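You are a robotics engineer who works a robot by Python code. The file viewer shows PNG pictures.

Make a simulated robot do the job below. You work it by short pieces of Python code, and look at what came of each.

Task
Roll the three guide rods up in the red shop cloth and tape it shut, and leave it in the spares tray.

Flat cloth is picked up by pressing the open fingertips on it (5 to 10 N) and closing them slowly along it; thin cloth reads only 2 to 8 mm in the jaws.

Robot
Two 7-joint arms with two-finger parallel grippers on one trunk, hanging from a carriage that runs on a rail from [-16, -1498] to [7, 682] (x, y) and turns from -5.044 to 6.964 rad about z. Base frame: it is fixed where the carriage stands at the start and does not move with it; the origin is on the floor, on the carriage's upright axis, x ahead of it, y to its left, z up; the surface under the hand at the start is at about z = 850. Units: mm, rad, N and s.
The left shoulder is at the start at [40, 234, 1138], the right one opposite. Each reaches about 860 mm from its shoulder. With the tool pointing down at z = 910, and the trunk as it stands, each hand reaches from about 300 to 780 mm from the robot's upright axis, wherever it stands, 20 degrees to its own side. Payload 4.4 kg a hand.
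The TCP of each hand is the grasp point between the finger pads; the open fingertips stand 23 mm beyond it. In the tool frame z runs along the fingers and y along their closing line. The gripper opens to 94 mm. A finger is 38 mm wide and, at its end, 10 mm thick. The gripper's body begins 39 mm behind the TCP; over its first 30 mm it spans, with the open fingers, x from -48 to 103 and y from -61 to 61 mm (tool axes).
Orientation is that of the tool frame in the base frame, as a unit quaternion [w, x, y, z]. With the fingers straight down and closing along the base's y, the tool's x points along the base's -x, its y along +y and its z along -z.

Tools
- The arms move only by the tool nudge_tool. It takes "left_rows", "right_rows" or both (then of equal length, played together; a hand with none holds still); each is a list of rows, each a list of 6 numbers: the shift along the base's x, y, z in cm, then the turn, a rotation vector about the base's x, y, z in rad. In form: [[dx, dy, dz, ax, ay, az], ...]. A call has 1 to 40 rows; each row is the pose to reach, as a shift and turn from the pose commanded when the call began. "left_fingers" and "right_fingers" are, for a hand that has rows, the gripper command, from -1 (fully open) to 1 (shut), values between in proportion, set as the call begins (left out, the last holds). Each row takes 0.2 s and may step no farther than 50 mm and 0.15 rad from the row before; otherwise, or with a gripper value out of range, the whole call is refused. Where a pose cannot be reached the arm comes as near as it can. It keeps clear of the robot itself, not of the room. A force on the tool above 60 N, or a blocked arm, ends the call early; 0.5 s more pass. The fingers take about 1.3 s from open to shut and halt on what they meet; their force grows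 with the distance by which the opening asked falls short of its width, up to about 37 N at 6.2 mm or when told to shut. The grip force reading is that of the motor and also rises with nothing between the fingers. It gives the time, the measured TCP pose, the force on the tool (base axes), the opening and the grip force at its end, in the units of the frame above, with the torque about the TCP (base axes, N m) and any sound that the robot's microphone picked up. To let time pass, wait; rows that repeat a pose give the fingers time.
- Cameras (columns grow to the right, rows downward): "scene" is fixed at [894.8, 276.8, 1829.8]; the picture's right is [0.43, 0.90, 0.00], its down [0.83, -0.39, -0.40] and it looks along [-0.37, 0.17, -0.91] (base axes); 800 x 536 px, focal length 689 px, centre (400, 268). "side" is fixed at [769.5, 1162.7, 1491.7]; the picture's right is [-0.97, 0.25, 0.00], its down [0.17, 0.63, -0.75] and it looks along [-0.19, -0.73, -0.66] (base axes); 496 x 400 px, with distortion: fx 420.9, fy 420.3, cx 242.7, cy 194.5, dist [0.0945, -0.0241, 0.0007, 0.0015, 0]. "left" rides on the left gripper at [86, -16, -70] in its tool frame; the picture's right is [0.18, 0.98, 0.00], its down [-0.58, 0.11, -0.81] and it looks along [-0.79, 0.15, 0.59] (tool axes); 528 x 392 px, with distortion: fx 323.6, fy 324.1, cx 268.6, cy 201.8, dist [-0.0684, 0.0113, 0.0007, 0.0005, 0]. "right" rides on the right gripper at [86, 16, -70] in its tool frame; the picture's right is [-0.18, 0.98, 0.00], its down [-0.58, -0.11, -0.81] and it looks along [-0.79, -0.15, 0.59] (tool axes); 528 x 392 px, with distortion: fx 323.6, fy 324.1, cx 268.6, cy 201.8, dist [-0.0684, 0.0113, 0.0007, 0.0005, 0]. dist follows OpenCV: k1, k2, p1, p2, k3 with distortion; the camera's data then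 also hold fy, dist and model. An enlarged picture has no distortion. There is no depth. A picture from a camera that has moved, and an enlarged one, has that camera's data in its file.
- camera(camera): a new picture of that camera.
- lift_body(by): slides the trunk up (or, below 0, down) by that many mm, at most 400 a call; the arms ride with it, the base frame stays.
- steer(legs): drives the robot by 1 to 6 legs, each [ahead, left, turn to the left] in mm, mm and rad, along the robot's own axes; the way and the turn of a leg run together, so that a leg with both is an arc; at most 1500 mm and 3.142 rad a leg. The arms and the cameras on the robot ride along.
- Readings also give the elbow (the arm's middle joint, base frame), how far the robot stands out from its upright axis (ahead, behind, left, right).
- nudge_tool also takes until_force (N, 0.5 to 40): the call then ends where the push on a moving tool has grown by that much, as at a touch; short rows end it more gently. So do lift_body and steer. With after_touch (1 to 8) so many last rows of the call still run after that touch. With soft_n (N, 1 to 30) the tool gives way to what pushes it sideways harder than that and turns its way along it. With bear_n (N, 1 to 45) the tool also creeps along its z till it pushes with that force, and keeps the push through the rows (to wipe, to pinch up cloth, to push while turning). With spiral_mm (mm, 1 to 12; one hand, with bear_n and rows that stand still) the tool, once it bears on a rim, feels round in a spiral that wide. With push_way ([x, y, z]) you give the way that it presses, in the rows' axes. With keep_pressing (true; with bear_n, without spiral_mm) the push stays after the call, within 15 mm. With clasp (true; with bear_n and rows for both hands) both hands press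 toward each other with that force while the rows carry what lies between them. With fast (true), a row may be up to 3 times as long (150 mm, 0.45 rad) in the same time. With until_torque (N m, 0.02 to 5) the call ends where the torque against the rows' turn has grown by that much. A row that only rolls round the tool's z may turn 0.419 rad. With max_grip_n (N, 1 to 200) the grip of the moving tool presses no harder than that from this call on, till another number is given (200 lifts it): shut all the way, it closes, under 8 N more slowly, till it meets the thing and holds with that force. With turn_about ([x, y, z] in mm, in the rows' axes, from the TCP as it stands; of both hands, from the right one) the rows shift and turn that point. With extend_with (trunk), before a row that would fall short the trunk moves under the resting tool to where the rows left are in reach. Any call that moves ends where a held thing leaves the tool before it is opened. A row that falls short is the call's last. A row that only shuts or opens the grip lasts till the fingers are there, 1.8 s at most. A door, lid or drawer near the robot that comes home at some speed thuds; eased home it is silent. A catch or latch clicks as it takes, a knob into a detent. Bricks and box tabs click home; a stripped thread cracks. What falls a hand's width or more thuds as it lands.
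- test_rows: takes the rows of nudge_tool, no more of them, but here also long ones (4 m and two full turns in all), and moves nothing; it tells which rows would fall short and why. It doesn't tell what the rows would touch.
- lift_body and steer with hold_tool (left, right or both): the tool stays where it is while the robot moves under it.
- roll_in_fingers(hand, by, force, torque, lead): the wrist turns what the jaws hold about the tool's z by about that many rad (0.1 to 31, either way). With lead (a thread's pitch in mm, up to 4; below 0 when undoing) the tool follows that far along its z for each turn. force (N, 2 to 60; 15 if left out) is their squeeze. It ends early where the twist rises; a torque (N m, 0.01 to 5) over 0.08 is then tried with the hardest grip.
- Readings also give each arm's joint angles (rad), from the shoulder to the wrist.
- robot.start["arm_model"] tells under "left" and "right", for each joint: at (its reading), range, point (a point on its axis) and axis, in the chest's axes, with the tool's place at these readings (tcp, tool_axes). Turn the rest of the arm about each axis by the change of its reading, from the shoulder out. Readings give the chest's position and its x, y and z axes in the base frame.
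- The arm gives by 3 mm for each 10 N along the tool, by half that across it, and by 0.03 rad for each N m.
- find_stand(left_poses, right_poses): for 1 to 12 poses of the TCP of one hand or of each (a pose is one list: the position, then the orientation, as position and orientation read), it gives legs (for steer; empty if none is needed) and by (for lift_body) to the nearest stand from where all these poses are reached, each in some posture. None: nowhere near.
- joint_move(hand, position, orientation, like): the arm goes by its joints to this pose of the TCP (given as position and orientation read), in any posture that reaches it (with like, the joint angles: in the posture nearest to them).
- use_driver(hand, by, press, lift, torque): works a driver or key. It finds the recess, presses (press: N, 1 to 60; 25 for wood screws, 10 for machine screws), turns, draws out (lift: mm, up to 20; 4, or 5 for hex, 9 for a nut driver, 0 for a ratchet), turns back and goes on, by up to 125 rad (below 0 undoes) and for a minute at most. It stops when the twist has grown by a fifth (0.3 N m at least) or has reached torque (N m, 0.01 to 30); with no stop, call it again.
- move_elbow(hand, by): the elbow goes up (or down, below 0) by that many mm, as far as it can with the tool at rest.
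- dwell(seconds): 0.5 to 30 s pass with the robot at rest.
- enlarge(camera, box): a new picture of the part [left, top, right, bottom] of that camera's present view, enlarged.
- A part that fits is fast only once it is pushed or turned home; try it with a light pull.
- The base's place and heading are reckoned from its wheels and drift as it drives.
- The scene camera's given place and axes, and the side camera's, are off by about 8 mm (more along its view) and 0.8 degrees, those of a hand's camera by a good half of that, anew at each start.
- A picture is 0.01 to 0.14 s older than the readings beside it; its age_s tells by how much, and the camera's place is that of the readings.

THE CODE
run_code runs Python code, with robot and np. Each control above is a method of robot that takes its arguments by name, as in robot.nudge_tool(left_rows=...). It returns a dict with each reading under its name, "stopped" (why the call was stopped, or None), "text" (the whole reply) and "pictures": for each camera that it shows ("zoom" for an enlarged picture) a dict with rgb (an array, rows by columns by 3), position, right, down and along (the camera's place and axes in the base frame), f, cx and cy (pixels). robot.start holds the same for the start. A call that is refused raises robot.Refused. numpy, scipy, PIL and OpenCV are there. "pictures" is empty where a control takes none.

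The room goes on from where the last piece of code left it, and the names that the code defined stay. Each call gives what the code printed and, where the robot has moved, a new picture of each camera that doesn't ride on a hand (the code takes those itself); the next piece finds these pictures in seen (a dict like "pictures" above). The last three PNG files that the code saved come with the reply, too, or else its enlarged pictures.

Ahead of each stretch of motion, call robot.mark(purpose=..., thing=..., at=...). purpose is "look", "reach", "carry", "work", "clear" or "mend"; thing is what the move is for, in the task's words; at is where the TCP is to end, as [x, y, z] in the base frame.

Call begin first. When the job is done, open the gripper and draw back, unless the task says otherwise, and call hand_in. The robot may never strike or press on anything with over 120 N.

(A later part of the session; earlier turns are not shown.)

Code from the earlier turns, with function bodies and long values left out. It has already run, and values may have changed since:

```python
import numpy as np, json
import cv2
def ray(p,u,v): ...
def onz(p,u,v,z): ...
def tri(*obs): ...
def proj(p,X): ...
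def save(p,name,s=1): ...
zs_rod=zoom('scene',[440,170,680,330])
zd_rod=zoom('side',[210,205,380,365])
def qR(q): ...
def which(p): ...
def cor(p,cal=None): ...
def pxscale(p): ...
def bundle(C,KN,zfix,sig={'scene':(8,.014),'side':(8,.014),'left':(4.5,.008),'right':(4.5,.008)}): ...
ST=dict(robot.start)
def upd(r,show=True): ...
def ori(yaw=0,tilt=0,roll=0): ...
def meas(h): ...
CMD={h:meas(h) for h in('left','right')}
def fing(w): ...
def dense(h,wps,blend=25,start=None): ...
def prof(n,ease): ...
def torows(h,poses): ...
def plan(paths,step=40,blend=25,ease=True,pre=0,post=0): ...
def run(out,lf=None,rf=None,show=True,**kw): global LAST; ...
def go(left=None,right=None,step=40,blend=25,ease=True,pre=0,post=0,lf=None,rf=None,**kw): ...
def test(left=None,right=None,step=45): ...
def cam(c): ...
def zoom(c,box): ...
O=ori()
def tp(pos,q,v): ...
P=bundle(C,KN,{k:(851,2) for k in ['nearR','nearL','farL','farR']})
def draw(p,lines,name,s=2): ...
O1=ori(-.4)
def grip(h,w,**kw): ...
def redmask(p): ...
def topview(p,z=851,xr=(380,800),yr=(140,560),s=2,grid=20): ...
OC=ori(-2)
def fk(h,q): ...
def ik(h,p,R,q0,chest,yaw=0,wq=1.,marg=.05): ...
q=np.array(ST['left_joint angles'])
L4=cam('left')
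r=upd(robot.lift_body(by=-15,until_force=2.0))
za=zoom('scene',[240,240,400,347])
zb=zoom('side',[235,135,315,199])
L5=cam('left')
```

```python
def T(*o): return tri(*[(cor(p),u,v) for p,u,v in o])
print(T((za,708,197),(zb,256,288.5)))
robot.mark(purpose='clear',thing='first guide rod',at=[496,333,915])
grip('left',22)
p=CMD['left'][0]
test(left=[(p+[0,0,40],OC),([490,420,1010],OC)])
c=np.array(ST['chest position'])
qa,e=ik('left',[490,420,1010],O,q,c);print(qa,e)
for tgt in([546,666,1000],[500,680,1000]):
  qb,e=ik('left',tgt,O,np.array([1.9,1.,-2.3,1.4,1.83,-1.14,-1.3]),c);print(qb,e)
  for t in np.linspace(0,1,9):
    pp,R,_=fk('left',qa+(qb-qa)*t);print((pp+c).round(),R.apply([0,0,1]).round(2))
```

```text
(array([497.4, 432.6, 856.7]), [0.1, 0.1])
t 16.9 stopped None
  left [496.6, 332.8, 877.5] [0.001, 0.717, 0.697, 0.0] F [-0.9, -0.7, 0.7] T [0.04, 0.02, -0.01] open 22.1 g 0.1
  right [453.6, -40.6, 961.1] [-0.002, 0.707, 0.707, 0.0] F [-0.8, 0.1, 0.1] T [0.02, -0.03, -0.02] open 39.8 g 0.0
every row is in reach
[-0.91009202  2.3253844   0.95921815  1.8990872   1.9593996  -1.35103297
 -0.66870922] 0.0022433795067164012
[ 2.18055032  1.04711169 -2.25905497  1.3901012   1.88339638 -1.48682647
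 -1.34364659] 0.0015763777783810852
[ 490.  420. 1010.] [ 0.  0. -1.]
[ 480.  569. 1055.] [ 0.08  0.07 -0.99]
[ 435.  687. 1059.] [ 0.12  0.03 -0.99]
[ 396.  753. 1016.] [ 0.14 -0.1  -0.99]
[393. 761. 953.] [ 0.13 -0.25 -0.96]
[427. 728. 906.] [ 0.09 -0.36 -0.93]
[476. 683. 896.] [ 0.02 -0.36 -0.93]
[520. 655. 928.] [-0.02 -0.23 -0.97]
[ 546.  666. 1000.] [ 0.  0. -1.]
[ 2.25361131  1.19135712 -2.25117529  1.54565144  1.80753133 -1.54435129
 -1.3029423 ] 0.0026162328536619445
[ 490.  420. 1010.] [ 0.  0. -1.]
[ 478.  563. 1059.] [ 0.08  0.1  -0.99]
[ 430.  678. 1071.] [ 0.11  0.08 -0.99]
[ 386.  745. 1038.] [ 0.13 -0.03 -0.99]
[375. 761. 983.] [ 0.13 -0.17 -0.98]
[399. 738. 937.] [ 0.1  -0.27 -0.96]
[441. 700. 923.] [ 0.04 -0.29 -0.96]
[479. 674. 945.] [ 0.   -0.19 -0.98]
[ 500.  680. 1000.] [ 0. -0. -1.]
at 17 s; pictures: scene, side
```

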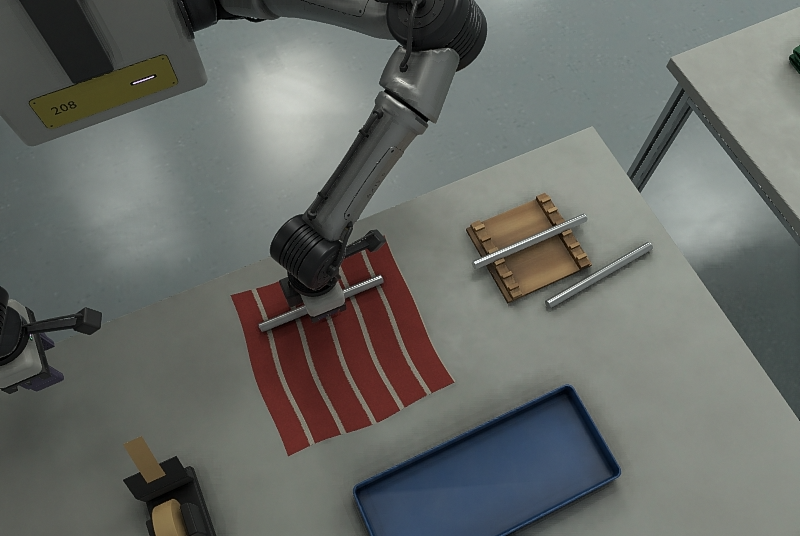

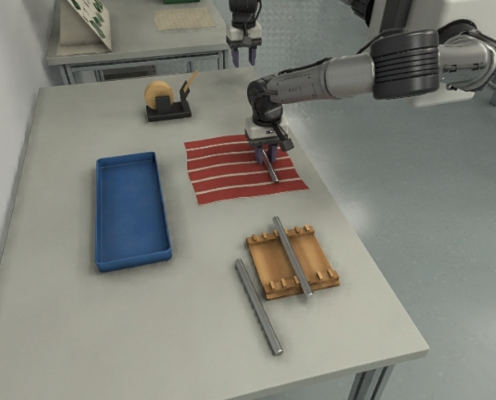

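```python
robot.mark(purpose='reach',thing='second guide rod',at=[546,666,893])
go(left=[(p+[0,0,40],OC),([492,400,985],OC)],step=45,blend=25)
qa=np.array(ST['left_joint angles']);c=np.array(ST['chest position'])
for tgt in([546,666,1030],[520,670,1030],[500,680,1030]):
 for j3 in(-2.45,-2.25,-2.0):
  qb,e=ik('left',tgt,O,np.array([2.2,1.1,j3,1.4,1.83,-1.5,-1.3]),c)
  pts=np.array([fk('left',qa+(qb-qa)*t)[0]+c for t in np.linspace(0,1,30)])
  A,B=pts[0],pts[-1];tt=np.clip((pts-A)@(B-A)/((B-A)@(B-A)),0,1)
  print(tgt,qb.round(2),'minz',pts[:,2].min().round(),'dev',np.linalg.norm(pts-A-tt[:,None]*(B-A),axis=1).max().round())
```

```text
t 18.3 stopped None
  left [493.1, 401.2, 982.7] [0.001, 0.716, 0.698, 0.0] F [0.1, 0.6, 0.4] T [-0.01, 0.03, 0.02] open 22.1 g 0.0
  right [453.5, -40.4, 961.0] [-0.002, 0.707, 0.707, 0.0] F [-0.5, 0.2, 1.8] T [-0.02, 0.01, -0.02] open 39.8 g 0.1
[546, 666, 1030] [ 2.27  1.01 -2.33  1.36  1.94 -1.51 -1.37] minz 896.0 dev 200.0
[546, 666, 1030] [ 2.21  1.04 -2.22  1.36  1.89 -1.56 -1.35] minz 906.0 dev 200.0
[546, 666, 1030] [ 2.12  1.07 -2.08  1.36  1.83 -1.61 -1.33] minz 917.0 dev 200.0
[520, 670, 1030] [ 2.33  1.08 -2.35  1.46  1.9  -1.53 -1.33] minz 912.0 dev 178.0
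[520, 670, 1030] [ 2.26  1.11 -2.23  1.46  1.86 -1.58 -1.32] minz 922.0 dev 178.0
[520, 670, 1030] [ 2.16  1.14 -2.09  1.46  1.8  -1.63 -1.3 ] minz 932.0 dev 178.0
[500, 680, 1030] [ 2.37  1.15 -2.36  1.52  1.87 -1.56 -1.32] minz 923.0 dev 161.0
[500, 680, 1030] [ 2.3   1.17 -2.24  1.52  1.83 -1.6  -1.31] minz 933.0 dev 161.0
[500, 680, 1030] [ 2.19  1.2  -2.08  1.52  1.78 -1.66 -1.3 ] minz 943.0 dev 161.0
at 18 s; pictures: scene, side
```

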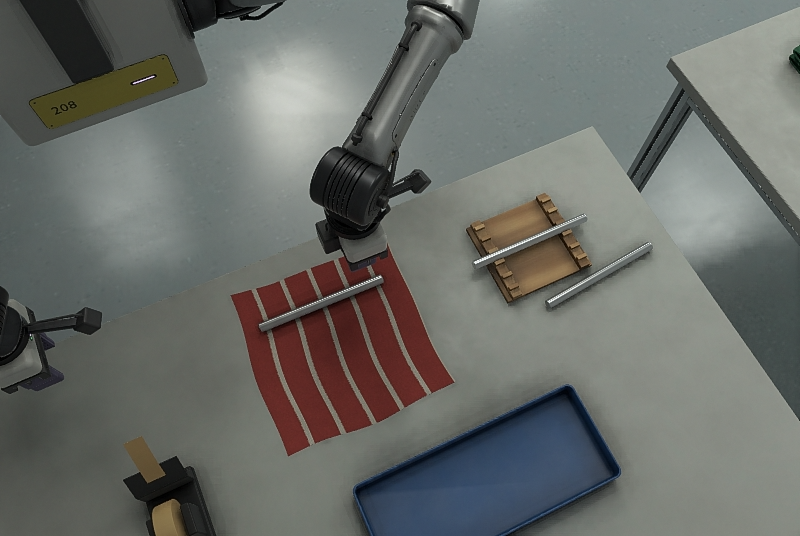

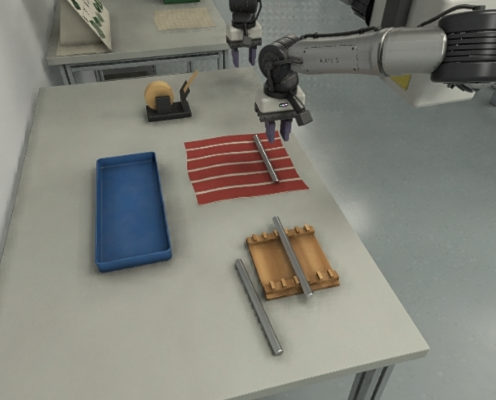

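```python
def quat(R):
    x,y,z,w=R.as_quat();return [float(w),float(x),float(y),float(z)]
try:
    r=upd(robot.joint_move(hand='left',position=[500,680,1030],orientation=quat(O),like=[2.19,1.2,-2.08,1.52,1.78,-1.66,-1.3]))
    CMD['left']=(np.array([500.,680,1030]),O)
    print(r['left_joint angles'],r['left_elbow'])
except robot.Refused as e: print('refused',e)
```

```text
t 25.5 stopped None
  left [500.2, 680.5, 1030.1] [-0.002, 0.708, 0.706, 0.002] F [0.2, 0.8, 0.6] T [0.04, 0.04, 0.02] open 22.1 g 0.1
  right [453.4, -40.6, 960.8] [-0.002, 0.707, 0.707, 0.0] F [0.2, 0.8, 0.2] T [0.02, 0.01, -0.02] open 39.8 g 0.0
[2.101, 1.225, -1.963, 1.534, 1.737, -1.688, -1.286] [181.5, 739.0, 1148.6]
at 25 s; pictures: scene, side
```

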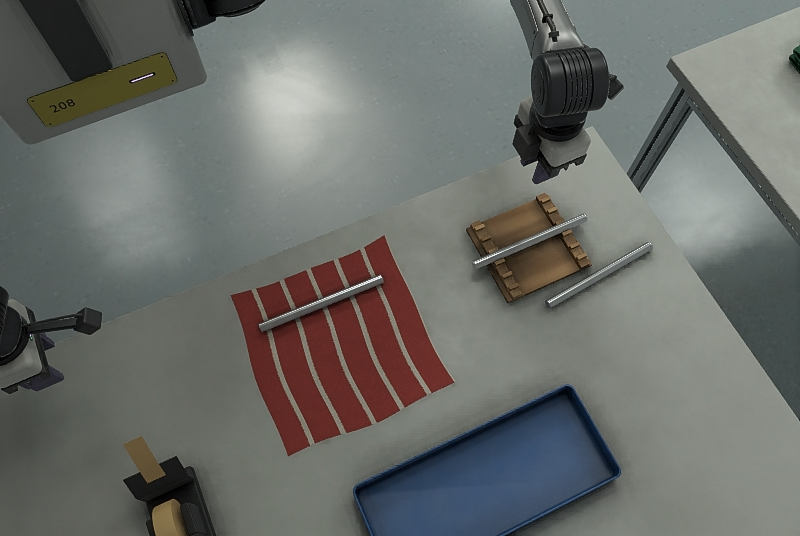

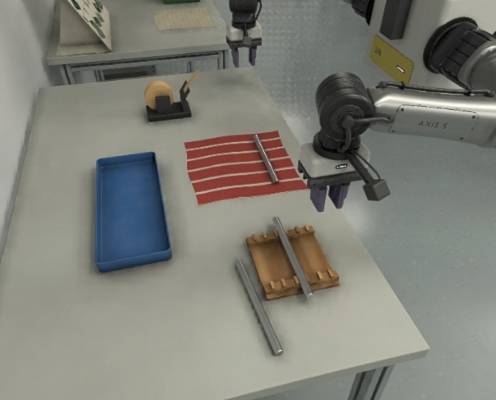

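```python
_run=run
def run(out,lf=None,rf=None,show=True,**kw):
    r=_run(out,lf,rf,show,**kw)
    ex=[l for l in r['text'].split('\n') if not any(l.startswith(k) for k in('clock','left_','right_','trunk travel','robot x','stands out','chest ','stopped'))]
    if ex and show: print('  >>',ex)
    if 'out of reach' in r['text']:
        for h in out: CMD[h]=meas(h)
        raise RuntimeError('fell short')
    return r
test(left=[([546,666,940],O1),([546,666,893.5],O1),([546,666,940],O1),([525,333,930],OC),([525,333,876],OC)])
go(left=[([546,666,945],O1),([546,666,925],O1)],step=45,lf=32)
L6=cam('left')
ls=[[P['rod%sa'%n]+[d,0,0],P['rod%sb'%n]+[d,0,0]] for n in '23' for d in(-7,0,7)]
draw(L6,ls,'a.png')
za=zoom('scene',[240,240,400,347])
print(onz(cor(za),100,437,857),onz(cor(za),708,197,857));save(za,'b.png')
```

```text
every row is in reach
t 26.6 stopped None
  left [546.5, 666.6, 925.0] [-0.002, 0.708, 0.706, 0.001] F [-0.3, 0.3, 0.2] T [-0.01, -0.02, 0.01] open 32.4 g 0.0
  right [453.5, -40.6, 961.2] [-0.002, 0.707, 0.707, 0.0] F [-0.5, -0.4, -0.6] T [-0.02, 0.02, 0.04] open 39.8 g 0.0
  >> ["left joints allow a turn about the tool's z of: [1.571, -4.363]"]
[490.58512063 235.71906891 857.        ] [497.63700369 432.54652788 857.        ]
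at 27 s; pictures: scene, side, a.png, b.png
```

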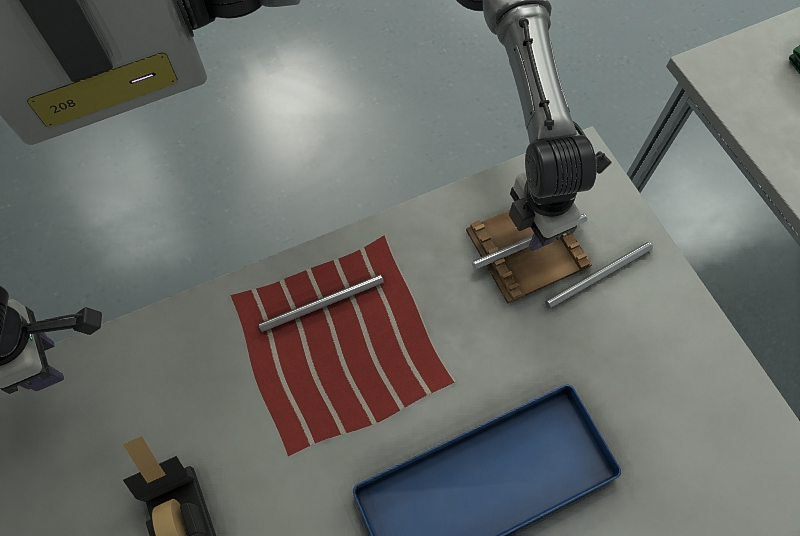

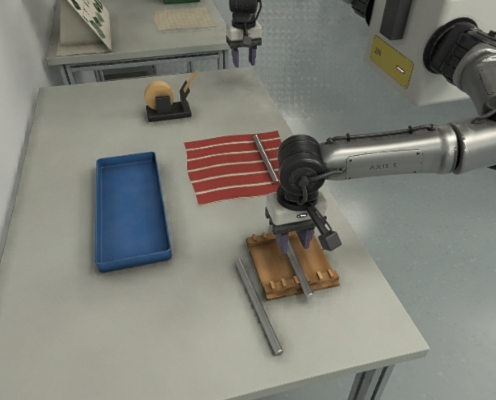

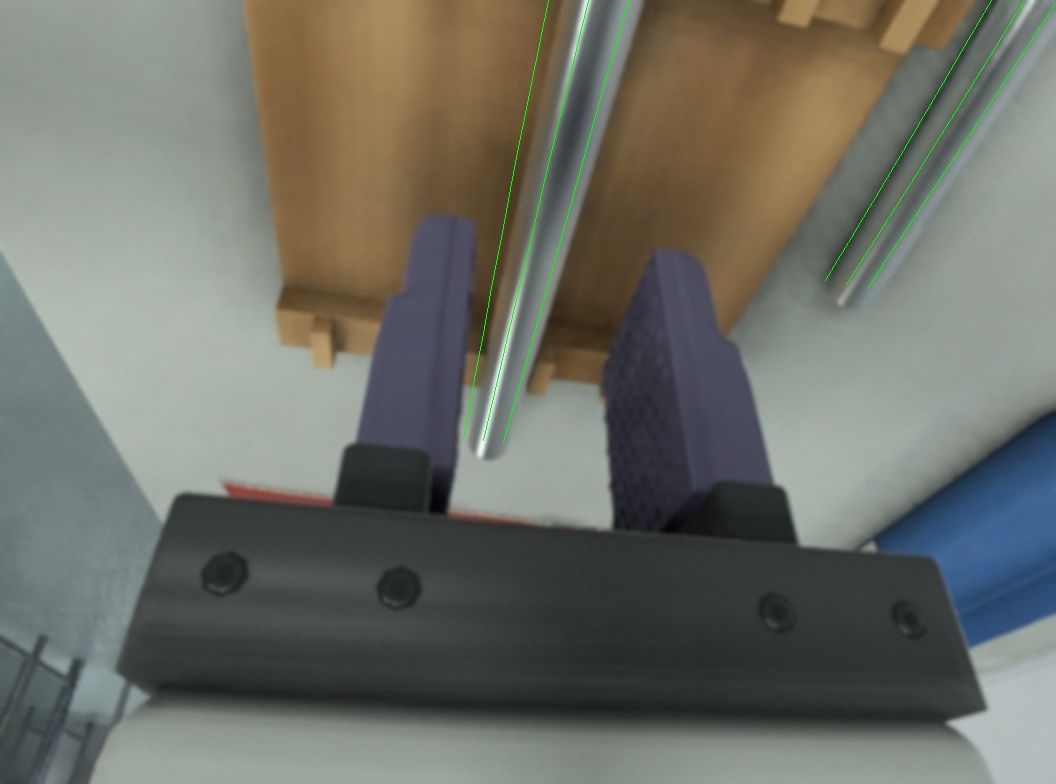

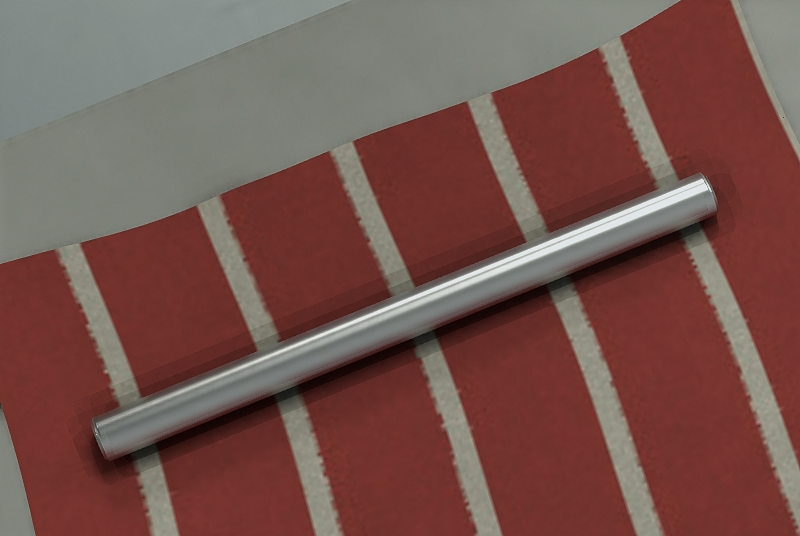

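```python
go(left=[([547,666,893.5],O1)],step=22)
r=grip('left',0)
assert 11<r['left_opening']<16
robot.mark(purpose='carry',thing='second guide rod',at=[524.5,332,876])
go(left=[([547,666,940],O1),([524.5,332,925],OC),([524.5,332,883],OC)],step=40,blend=30)
L7=cam('left');save(L7,'a.png',2)
zb=zoom('side',[225,135,305,199]);save(zb,'b.png',2)
```

```text
t 27.5 stopped None
  left [548.3, 666.6, 893.5] [-0.001, 0.71, 0.704, 0.0] F [0.1, 0.7, 0.1] T [0.01, 0.03, 0.0] open 32.4 g 0.0
  right [453.7, -40.7, 961.2] [-0.002, 0.707, 0.707, 0.0] F [0.1, -0.2, 0.1] T [0.01, 0.01, -0.03] open 39.8 g 0.0
  >> ["left joints allow a turn about the tool's z of: [1.571, -4.363]"]
t 28.4 stopped None
  left [548.1, 666.0, 894.2] [-0.001, 0.711, 0.704, 0.0] F [-0.4, 0.6, 0.1] T [-0.03, -0.01, 0.0] open 13.4 g 36.9
  right [453.7, -40.6, 961.1] [-0.002, 0.707, 0.707, 0.0] F [0.3, 0.5, -0.5] T [0.0, 0.01, -0.02] open 39.8 g 0.0
  >> ["left joints allow a turn about the tool's z of: [1.571, -4.363]"]
t 31.5 stopped None
  left [522.8, 331.4, 884.9] [-0.002, 0.719, 0.695, -0.003] F [-1.0, 0.1, -2.6] T [-0.01, 0.01, 0.0] open 13.4 g 37.1
  right [453.6, -40.8, 961.3] [-0.002, 0.707, 0.707, 0.0] F [-0.3, -0.3, -1.5] T [0.01, 0.0, -0.01] open 39.8 g 0.1
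  >> ["left joints allow a turn about the tool's z of: [2.443, -3.665]"]
at 31 s; pictures: scene, side, a.png, b.png
```

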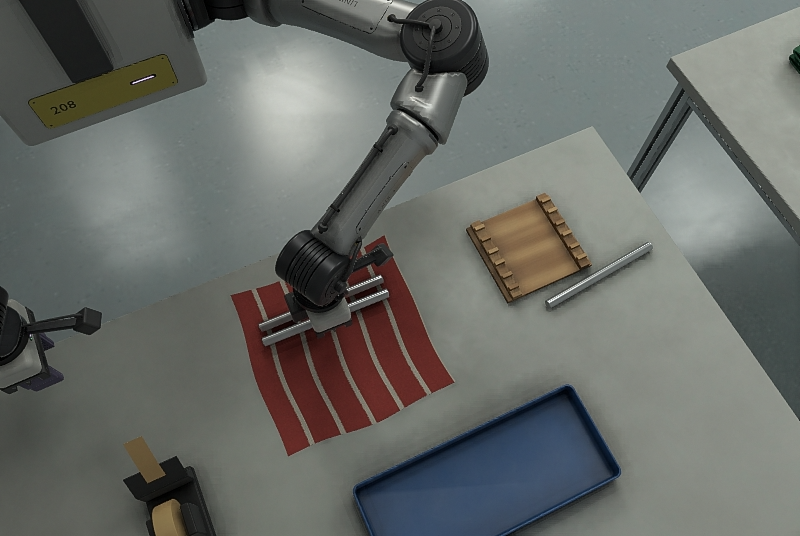

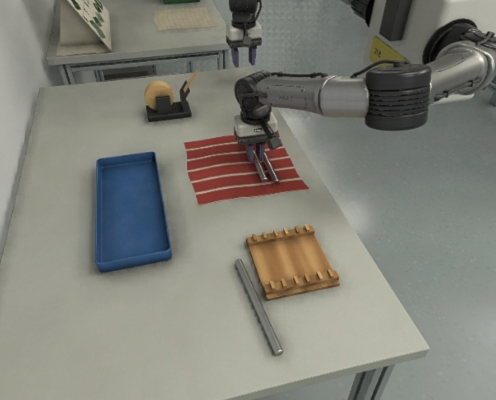

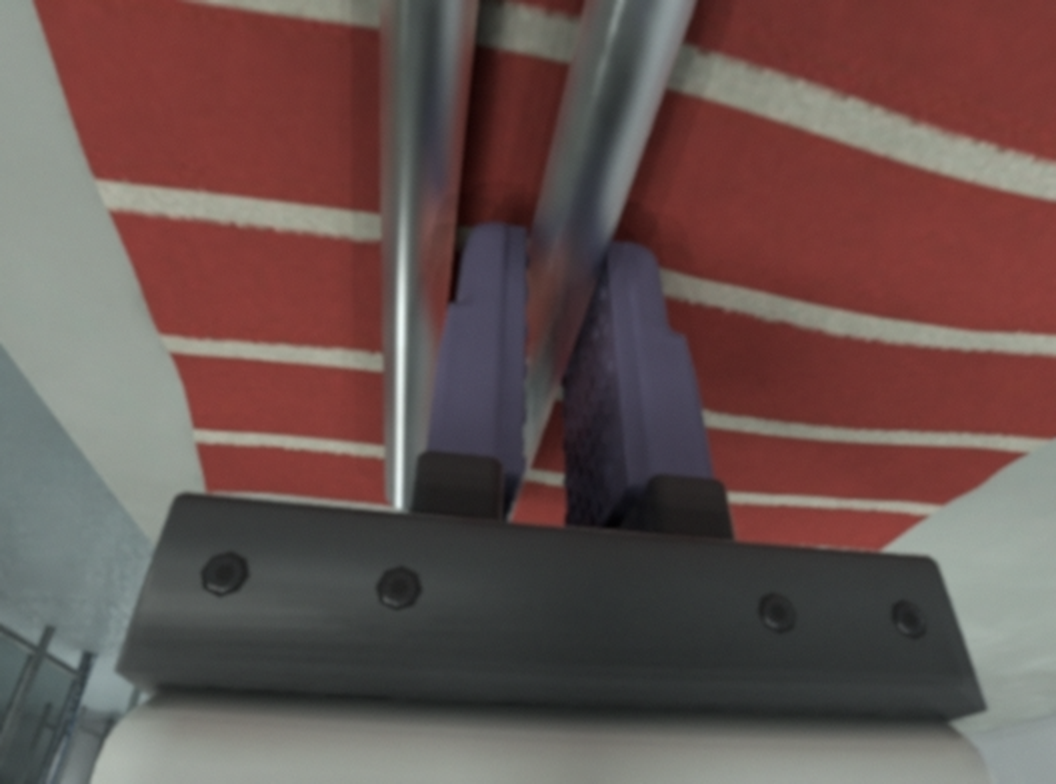

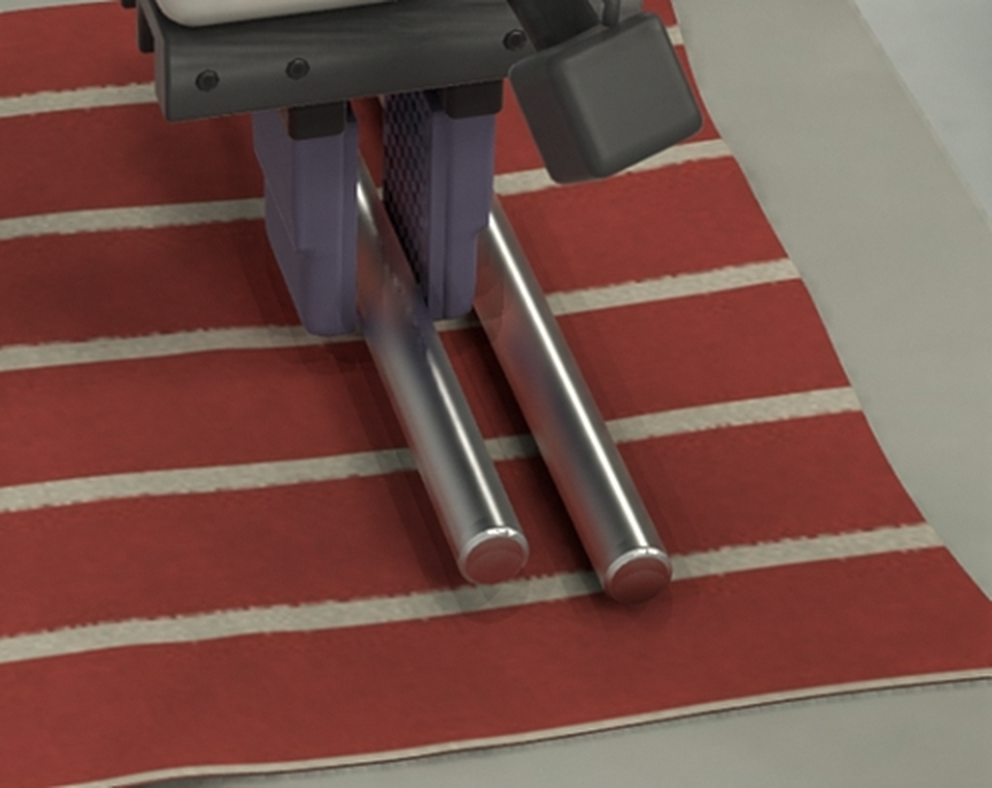

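```python
print('rack far corners',onz(cor(zs_rod),505,318,855),onz(cor(zs_rod),228,443,855),T((zs_rod,505,318),(zd_rod,357/2,455/2)))
go(left=[([524.5,332,872],OC)],step=1.5,ease=False,until_force=2.0)
robot.mark(purpose='clear',thing='second guide rod',at=[524.5,332,915])
grip('left',19.5)
O3=ori(4.95)
p=CMD['left'][0]
test(left=[(p+[0,0,50],OC),([637,742,935],O3),([637,742,876],O3)])
```

```text
rack far corners [615.33511861 738.65875572 855.        ] [614.60269677 590.87938592 855.        ] (array([615.8, 736.8, 859.1]), [0.7, 0.7])
t 33.4 stopped stopped in row 7 (left hand): the force on the tool changed by as much as was asked; the commanded pose now lies on the row's line, as far along as the tool got
  left [523.8, 331.2, 876.7] [-0.003, 0.72, 0.694, -0.002] F [0.8, -0.5, -1.1] T [0.02, 0.02, 0.02] open 13.4 g 37.0
  right [453.5, -40.7, 961.0] [-0.002, 0.707, 0.707, 0.0] F [0.4, 1.4, -0.2] T [0.04, 0.04, -0.02] open 39.8 g 0.1
  >> ["left joints allow a turn about the tool's z of: [2.443, -3.665]"]
t 34.2 stopped None
  left [523.8, 331.0, 876.8] [-0.003, 0.72, 0.694, -0.002] F [0.6, -0.2, 0.2] T [-0.03, -0.01, -0.04] open 19.2 g 0.0
  right [453.7, -40.6, 961.1] [-0.002, 0.707, 0.707, 0.0] F [0.0, -0.5, 0.4] T [0.01, 0.0, -0.02] open 39.8 g 0.1
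  >> ["left joints allow a turn about the tool's z of: [2.443, -3.665]"]
every row is in reach
at 34 s; pictures: scene, side
```

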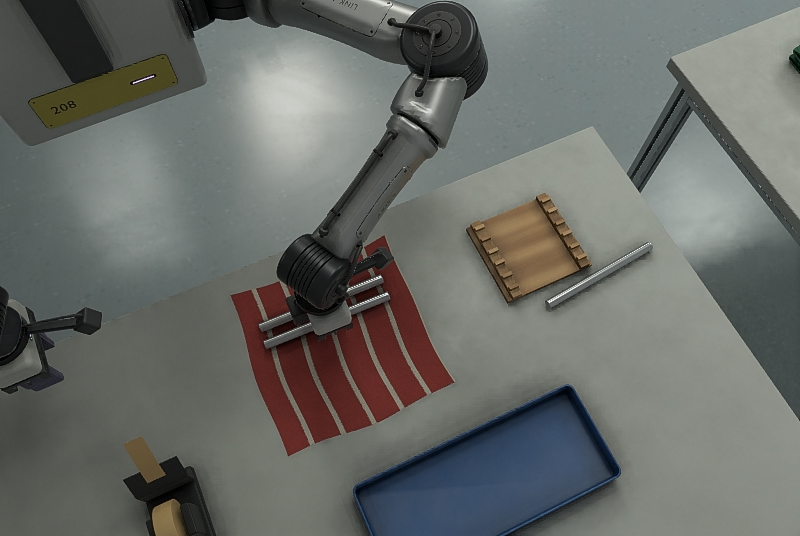

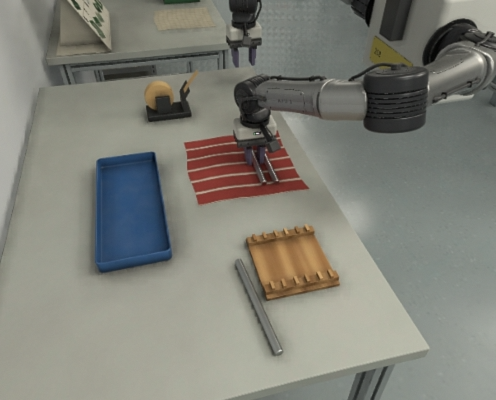

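```python
a,b=P['rod3a'],P['rod3b'];d=(b-a)/np.linalg.norm(b-a);g3=(a+b)/2+24*d+[2,-1,0];print(g3)
test(left=[(p+[0,0,50],OC),([g3[0],g3[1],935],O3),([g3[0],g3[1],875],O3)])
robot.mark(purpose='reach',thing='third guide rod',at=[float(g3[0]),float(g3[1]),875])
go(left=[(p+[0,0,60],OC),([g3[0],g3[1],940],O3),([g3[0],g3[1],905],O3)],step=45,blend=30)
L8=cam('left')
ls=[[P['rod3a']+[dd+2,0,0],P['rod3b']+[dd+2,0,0]] for dd in(-7,0,7)]
draw(L8,ls,'a.png')
```

```text
[634.87769001 764.76033688 855.78635632]
every row is in reach
t 37.6 stopped None
  left [635.2, 764.4, 904.7] [0.0, 0.677, 0.736, 0.001] F [-1.3, 0.4, -0.2] T [-0.02, 0.03, 0.02] open 19.2 g 0.1
  right [453.7, -40.3, 961.1] [-0.002, 0.707, 0.707, 0.0] F [0.3, 0.6, -0.1] T [0.01, 0.03, -0.03] open 39.8 g 0.1
  >> ["left joints allow a turn about the tool's z of: [1.222, -4.887]"]
at 38 s; pictures: scene, side, a.png
```

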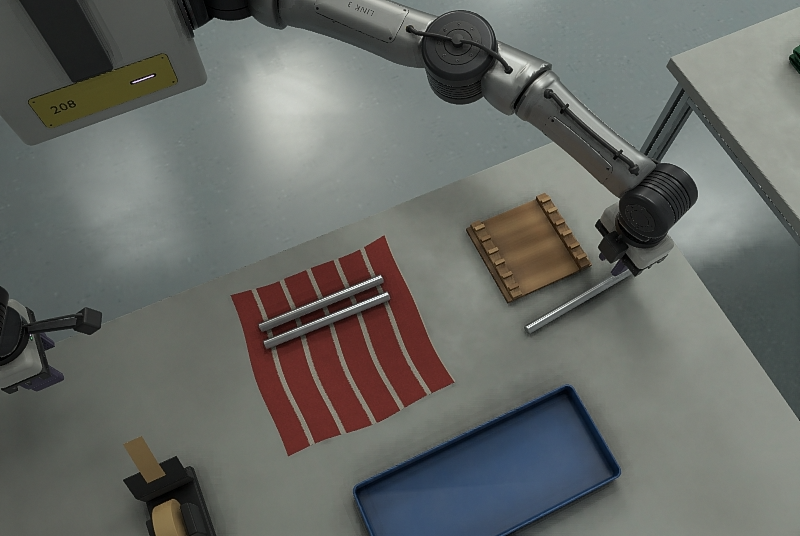

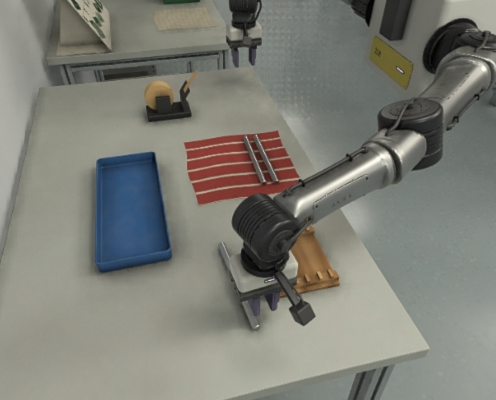

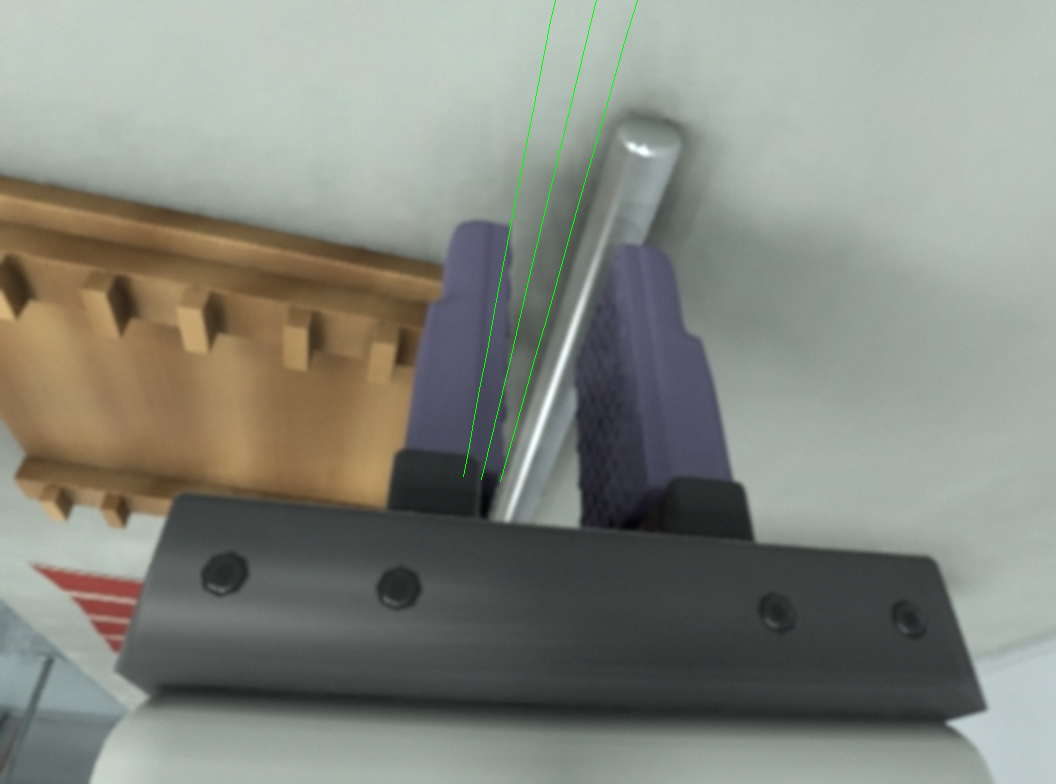

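```python
print(LAST['text'][-700:])
za=zoom('scene',[500,230,680,350]);zb=zoom('side',[195,225,335,338]);L9=cam('left')
save(za,'a.png');save(zb,'b.png',2);save(L9,'c.png',2)
```

```text
2, -1.915, 0.449, 1.861, -1.482, -1.808]
left_elbow: [335.3, 632.5, 1086.3]
right_position: [453.7, -40.3, 961.1]
right_orientation: [-0.002, 0.707, 0.707, 0.0]
right_contact_force: [0.3, 0.6, -0.1]
right_wrist_torque: [0.01, 0.03, -0.03]
right_opening: 39.8
right_gripper_force: 0.1
right_joint angles: [2.047, 0.798, -2.035, 2.061, -1.325, 1.323, -0.419]
right_elbow: [297.8, -316.5, 1196.1]
left joints allow a turn about the tool's z of: [1.222, -4.887]
trunk travel left (down, up): [-215.0, 555.0]
robot x, y, heading: [0.5, 165.0, -0.002]
stands out: [682.0, 94.0, 716.0, 560.0]
chest position: [0.4, 164.6, 1079.4]
chest axes: [[1.0, -0.0022, 0.0], [0.0022, 1.0, 0.0001], [0.0, -0.0001, 1.0]]
at 38 s; pictures: a.png, b.png, c.png
```

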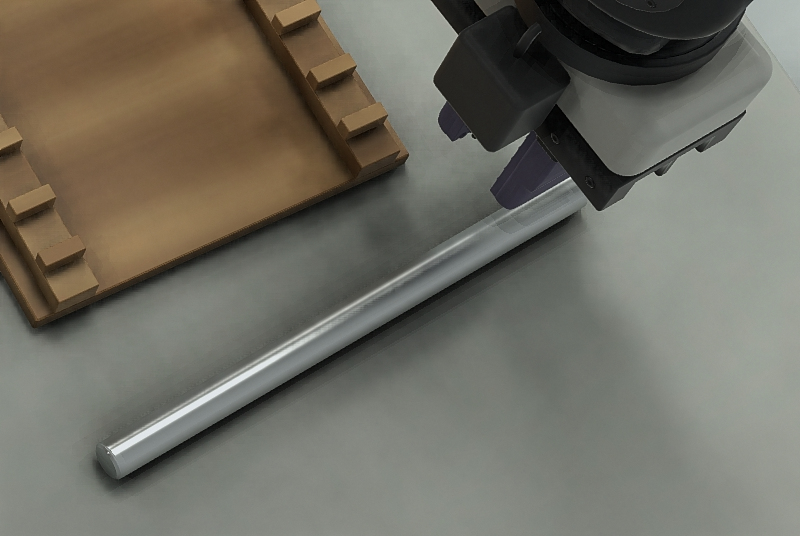

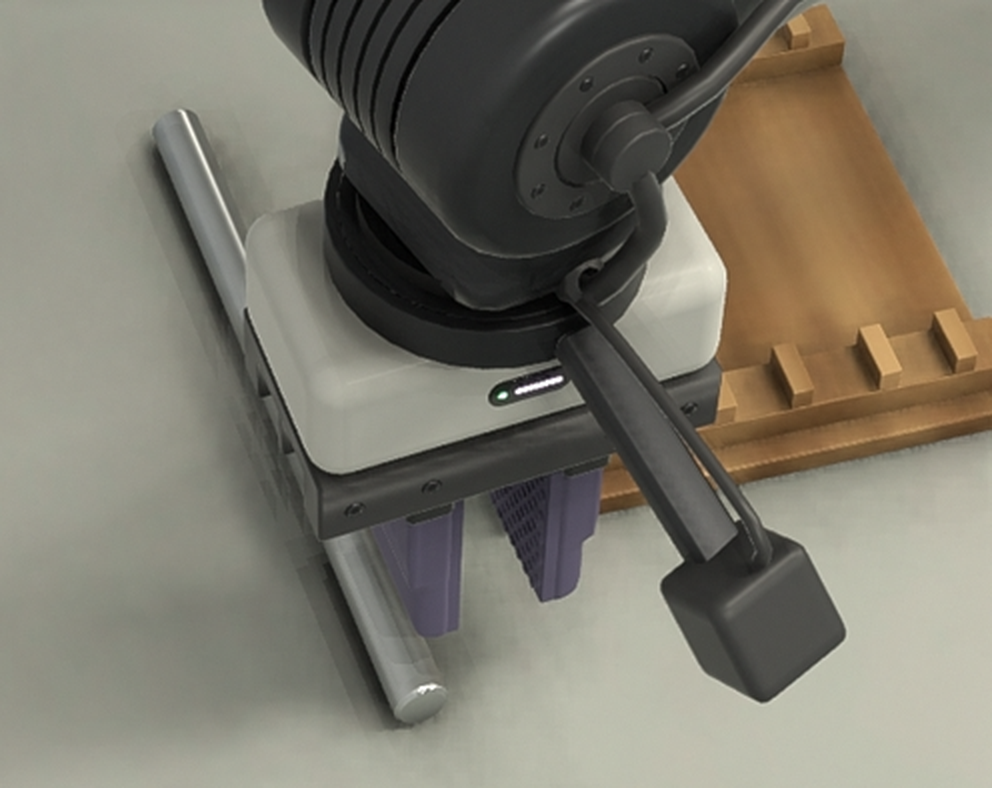

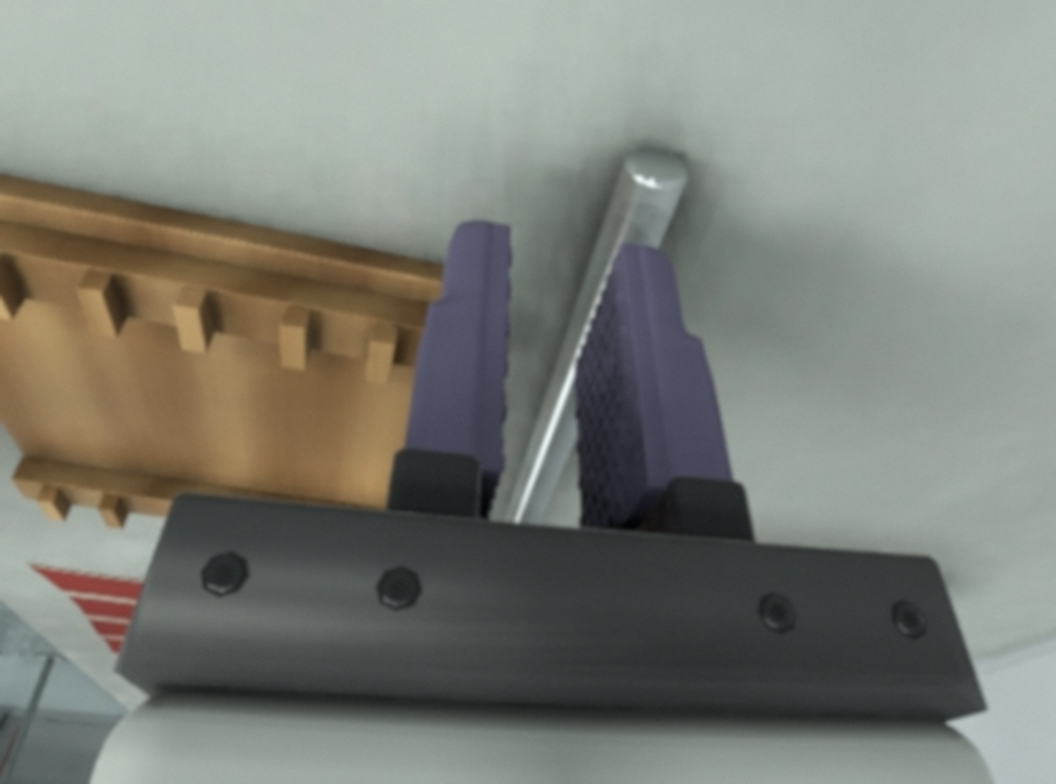

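```python
za2=zoom('scene',[500,230,680,350]);zb2=zoom('side',[195,225,335,338])
print(np.abs(cv2.GaussianBlur(za2['rgb'].astype('float32')-za['rgb'],(7,7),0)).max())
a=T((za,106,461),(zb,174/2,125/2));b=T((zb,420/2,703/2),(L9,655/2,172/2));print(a,b,onz(cor(za),106,461,856),onz(cor(zb),210,351.5,856),onz(cor(L9),655/2,172/2,856))
save(za2,'a.png')
```

```text
1.6999512
(array([668.7, 587.1, 856.2]), [0.5, 0.5]) (array([652.6, 786.7, 861.4]), [0.6, 0.6]) [668.08727235 587.13727352 856.        ] [651.6602472  784.27919927 856.        ] [654.74583118 782.9086056  856.        ]
at 38 s; pictures: a.png
```

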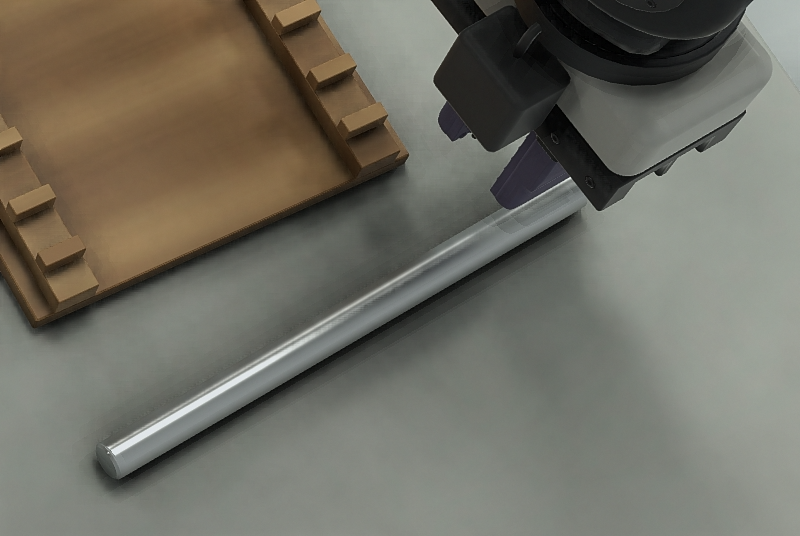

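```python
O3=ori(4.75)
robot.mark(purpose='reach',thing='third guide rod',at=[662,685,875])
test(left=[([662,685,900],O3),([662,685,875],O3)])
go(left=[([662,685,900],O3)],step=35,lf=36)
L8=cam('left')
ls=[[np.array([670.1+dd,587.1,856]),np.array([653.7+dd,784.3,856])] for dd in(-7,0,7)]
draw(L8,ls,'a.png')
```

```text
every row is in reach
t 38.9 stopped None
  left [662.8, 685.6, 899.4] [-0.001, 0.677, 0.736, 0.001] F [-0.1, -0.2, 0.1] T [0.0, 0.02, 0.02] open 36.5 g 0.0
  right [453.5, -40.5, 960.9] [-0.002, 0.707, 0.707, 0.0] F [0.3, -1.0, -0.8] T [0.0, 0.0, 0.02] open 39.8 g 0.0
  >> ["left joints allow a turn about the tool's z of: [1.396, -4.712]"]
at 39 s; pictures: scene, side, a.png
```

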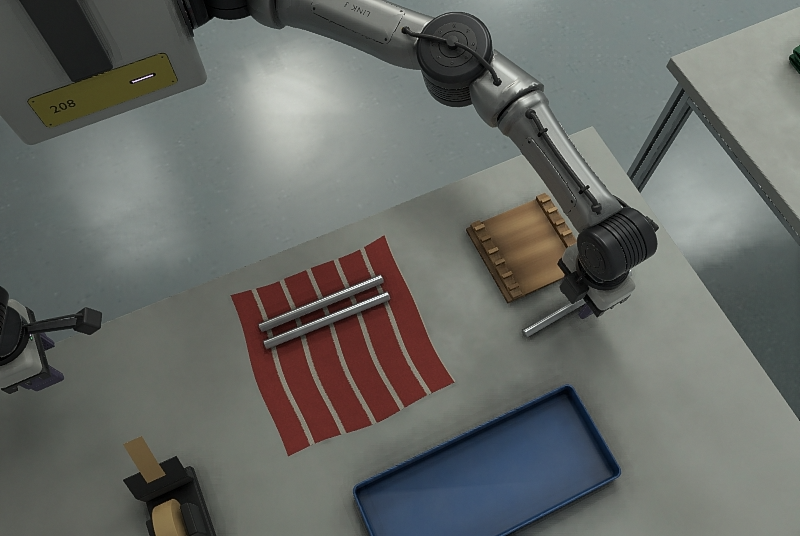

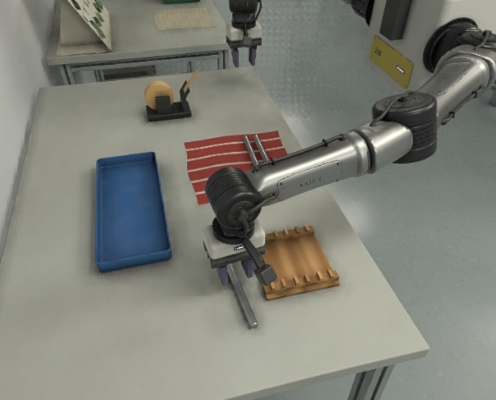

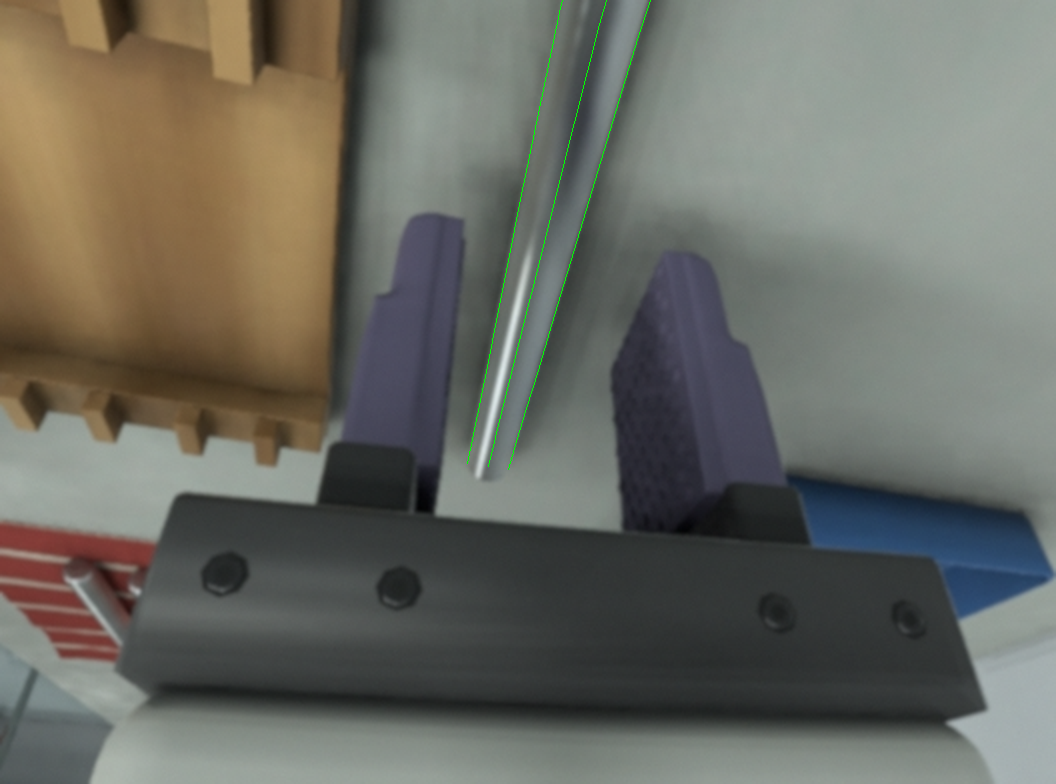

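```python
go(left=[([662,685,876.3],O3)],step=18)
r=grip('left',0)
assert 11<r['left_opening']<16
robot.mark(purpose='carry',thing='third guide rod',at=[551.5,330.5,877])
go(left=[([662,680,930],O3),([551.5,330.5,925],OC),([551.5,330.5,883],OC)],step=40,blend=30)
zb=zoom('side',[215,135,295,199]);save(zb,'b.png',2)
```

```text
t 39.8 stopped None
  left [663.5, 685.3, 875.5] [0.0, 0.677, 0.736, 0.001] F [0.1, -0.5, -0.1] T [0.0, 0.02, 0.01] open 36.5 g 0.0
  right [453.7, -40.7, 961.2] [-0.002, 0.707, 0.707, 0.0] F [-0.1, 0.5, 0.6] T [0.01, 0.03, 0.02] open 39.8 g 0.1
  >> ["left joints allow a turn about the tool's z of: [1.396, -4.712]"]
t 40.7 stopped None
  left [662.9, 686.5, 875.1] [0.0, 0.677, 0.736, 0.001] F [0.1, -0.1, -0.4] T [0.02, 0.01, 0.0] open 13.1 g 37.5
  right [453.7, -40.6, 961.1] [-0.002, 0.707, 0.707, 0.0] F [0.1, 1.0, 1.0] T [0.0, -0.02, -0.02] open 39.8 g 0.1
  >> ["left joints allow a turn about the tool's z of: [1.396, -4.712]"]
t 44.1 stopped None
  left [552.0, 331.2, 883.0] [0.0, 0.719, 0.695, 0.001] F [0.5, -0.2, -1.6] T [-0.03, 0.0, 0.05] open 13.1 g 37.2
  right [453.5, -40.7, 961.1] [-0.002, 0.707, 0.707, 0.0] F [0.0, 0.6, 0.5] T [-0.01, 0.0, -0.02] open 39.8 g 0.1
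  >> ["left joints allow a turn about the tool's z of: [2.443, -3.665]"]
at 44 s; pictures: scene, side, b.png
```

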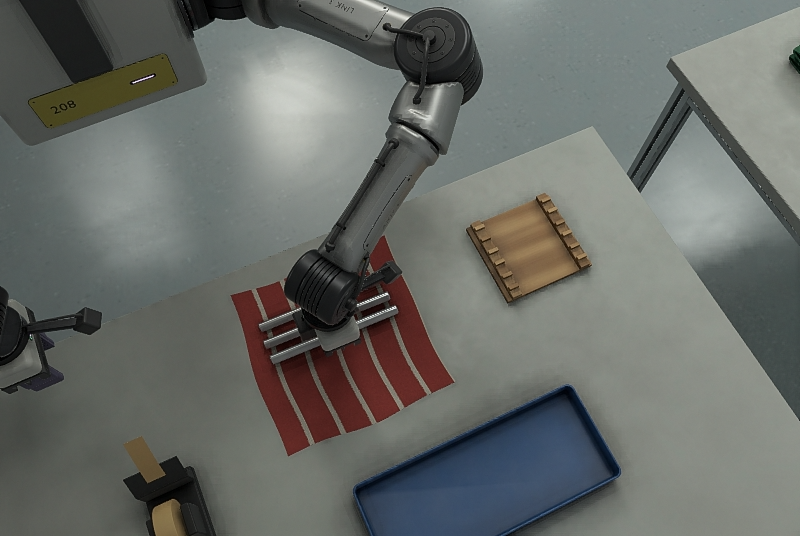

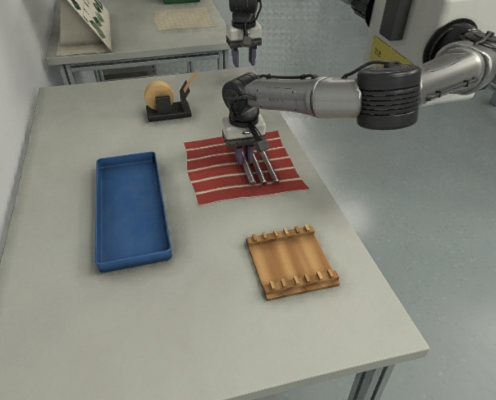

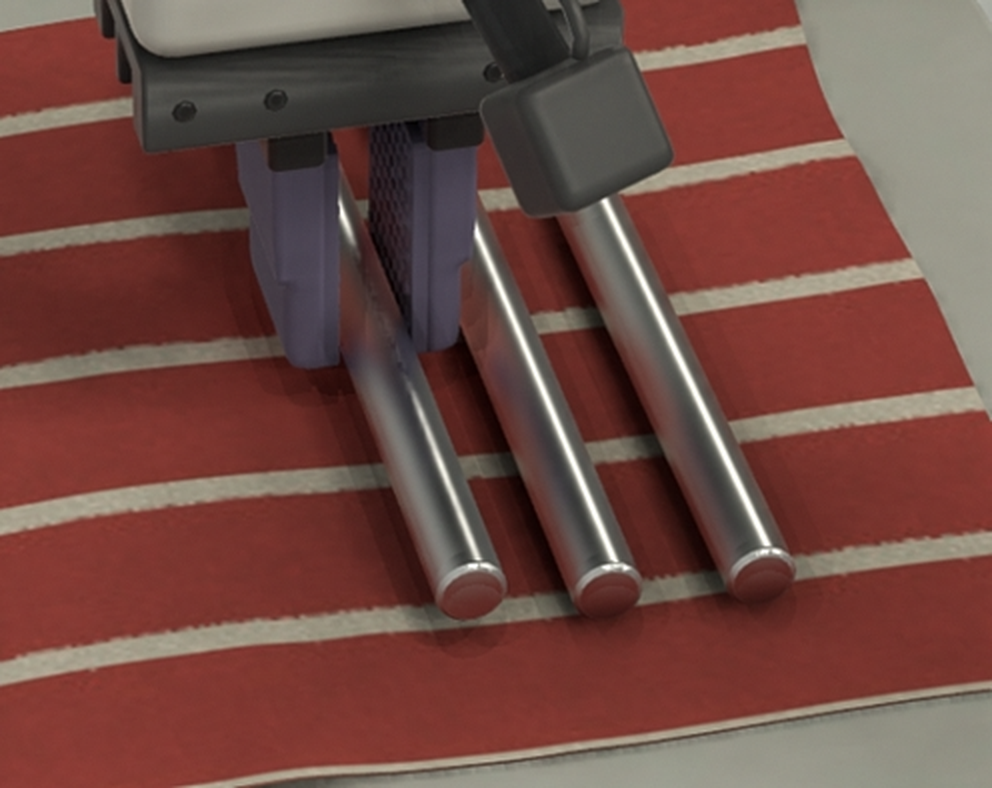

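```python
go(left=[([552,330.5,873],OC)],step=1.5,ease=False,until_force=2.0)
robot.mark(purpose='clear',thing='third guide rod',at=[552,330.5,915])
grip('left',19)
p=CMD['left'][0]
PL=np.array([435+23,421.,0]);PR=np.array([428+23,249.,0]);Z=np.array([0,0,1.])
test(left=[(p+[0,0,35],OC),(PL+Z*915,OC),(PL+Z*872,OC)],right=[([452,150,950],OC),(PR+Z*915,OC),(PR+Z*872,OC)])
```

```text
t 45.8 stopped stopped in row 6 (left hand): the force on the tool changed by as much as was asked; the commanded pose now lies on the row's line, as far along as the tool got
  left [551.2, 331.4, 877.2] [0.0, 0.718, 0.696, 0.001] F [-0.2, 0.7, -2.9] T [-0.01, -0.02, 0.01] open 13.1 g 36.9
  right [453.5, -40.7, 961.1] [-0.002, 0.707, 0.707, 0.0] F [0.1, -0.1, 0.3] T [-0.01, 0.02, 0.01] open 39.8 g 0.1
  >> ["left joints allow a turn about the tool's z of: [2.443, -3.665]"]
t 46.5 stopped None
  left [551.2, 331.3, 877.2] [0.0, 0.719, 0.695, 0.002] F [-0.3, 0.4, -0.2] T [0.0, 0.02, -0.01] open 19.5 g 0.0
  right [453.7, -40.6, 961.1] [-0.002, 0.707, 0.707, 0.0] F [1.3, 0.4, 0.3] T [0.0, -0.01, 0.02] open 39.8 g 0.0
  >> ["left joints allow a turn about the tool's z of: [2.443, -3.665]"]
every row is in reach
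at 47 s; pictures: scene, side
```

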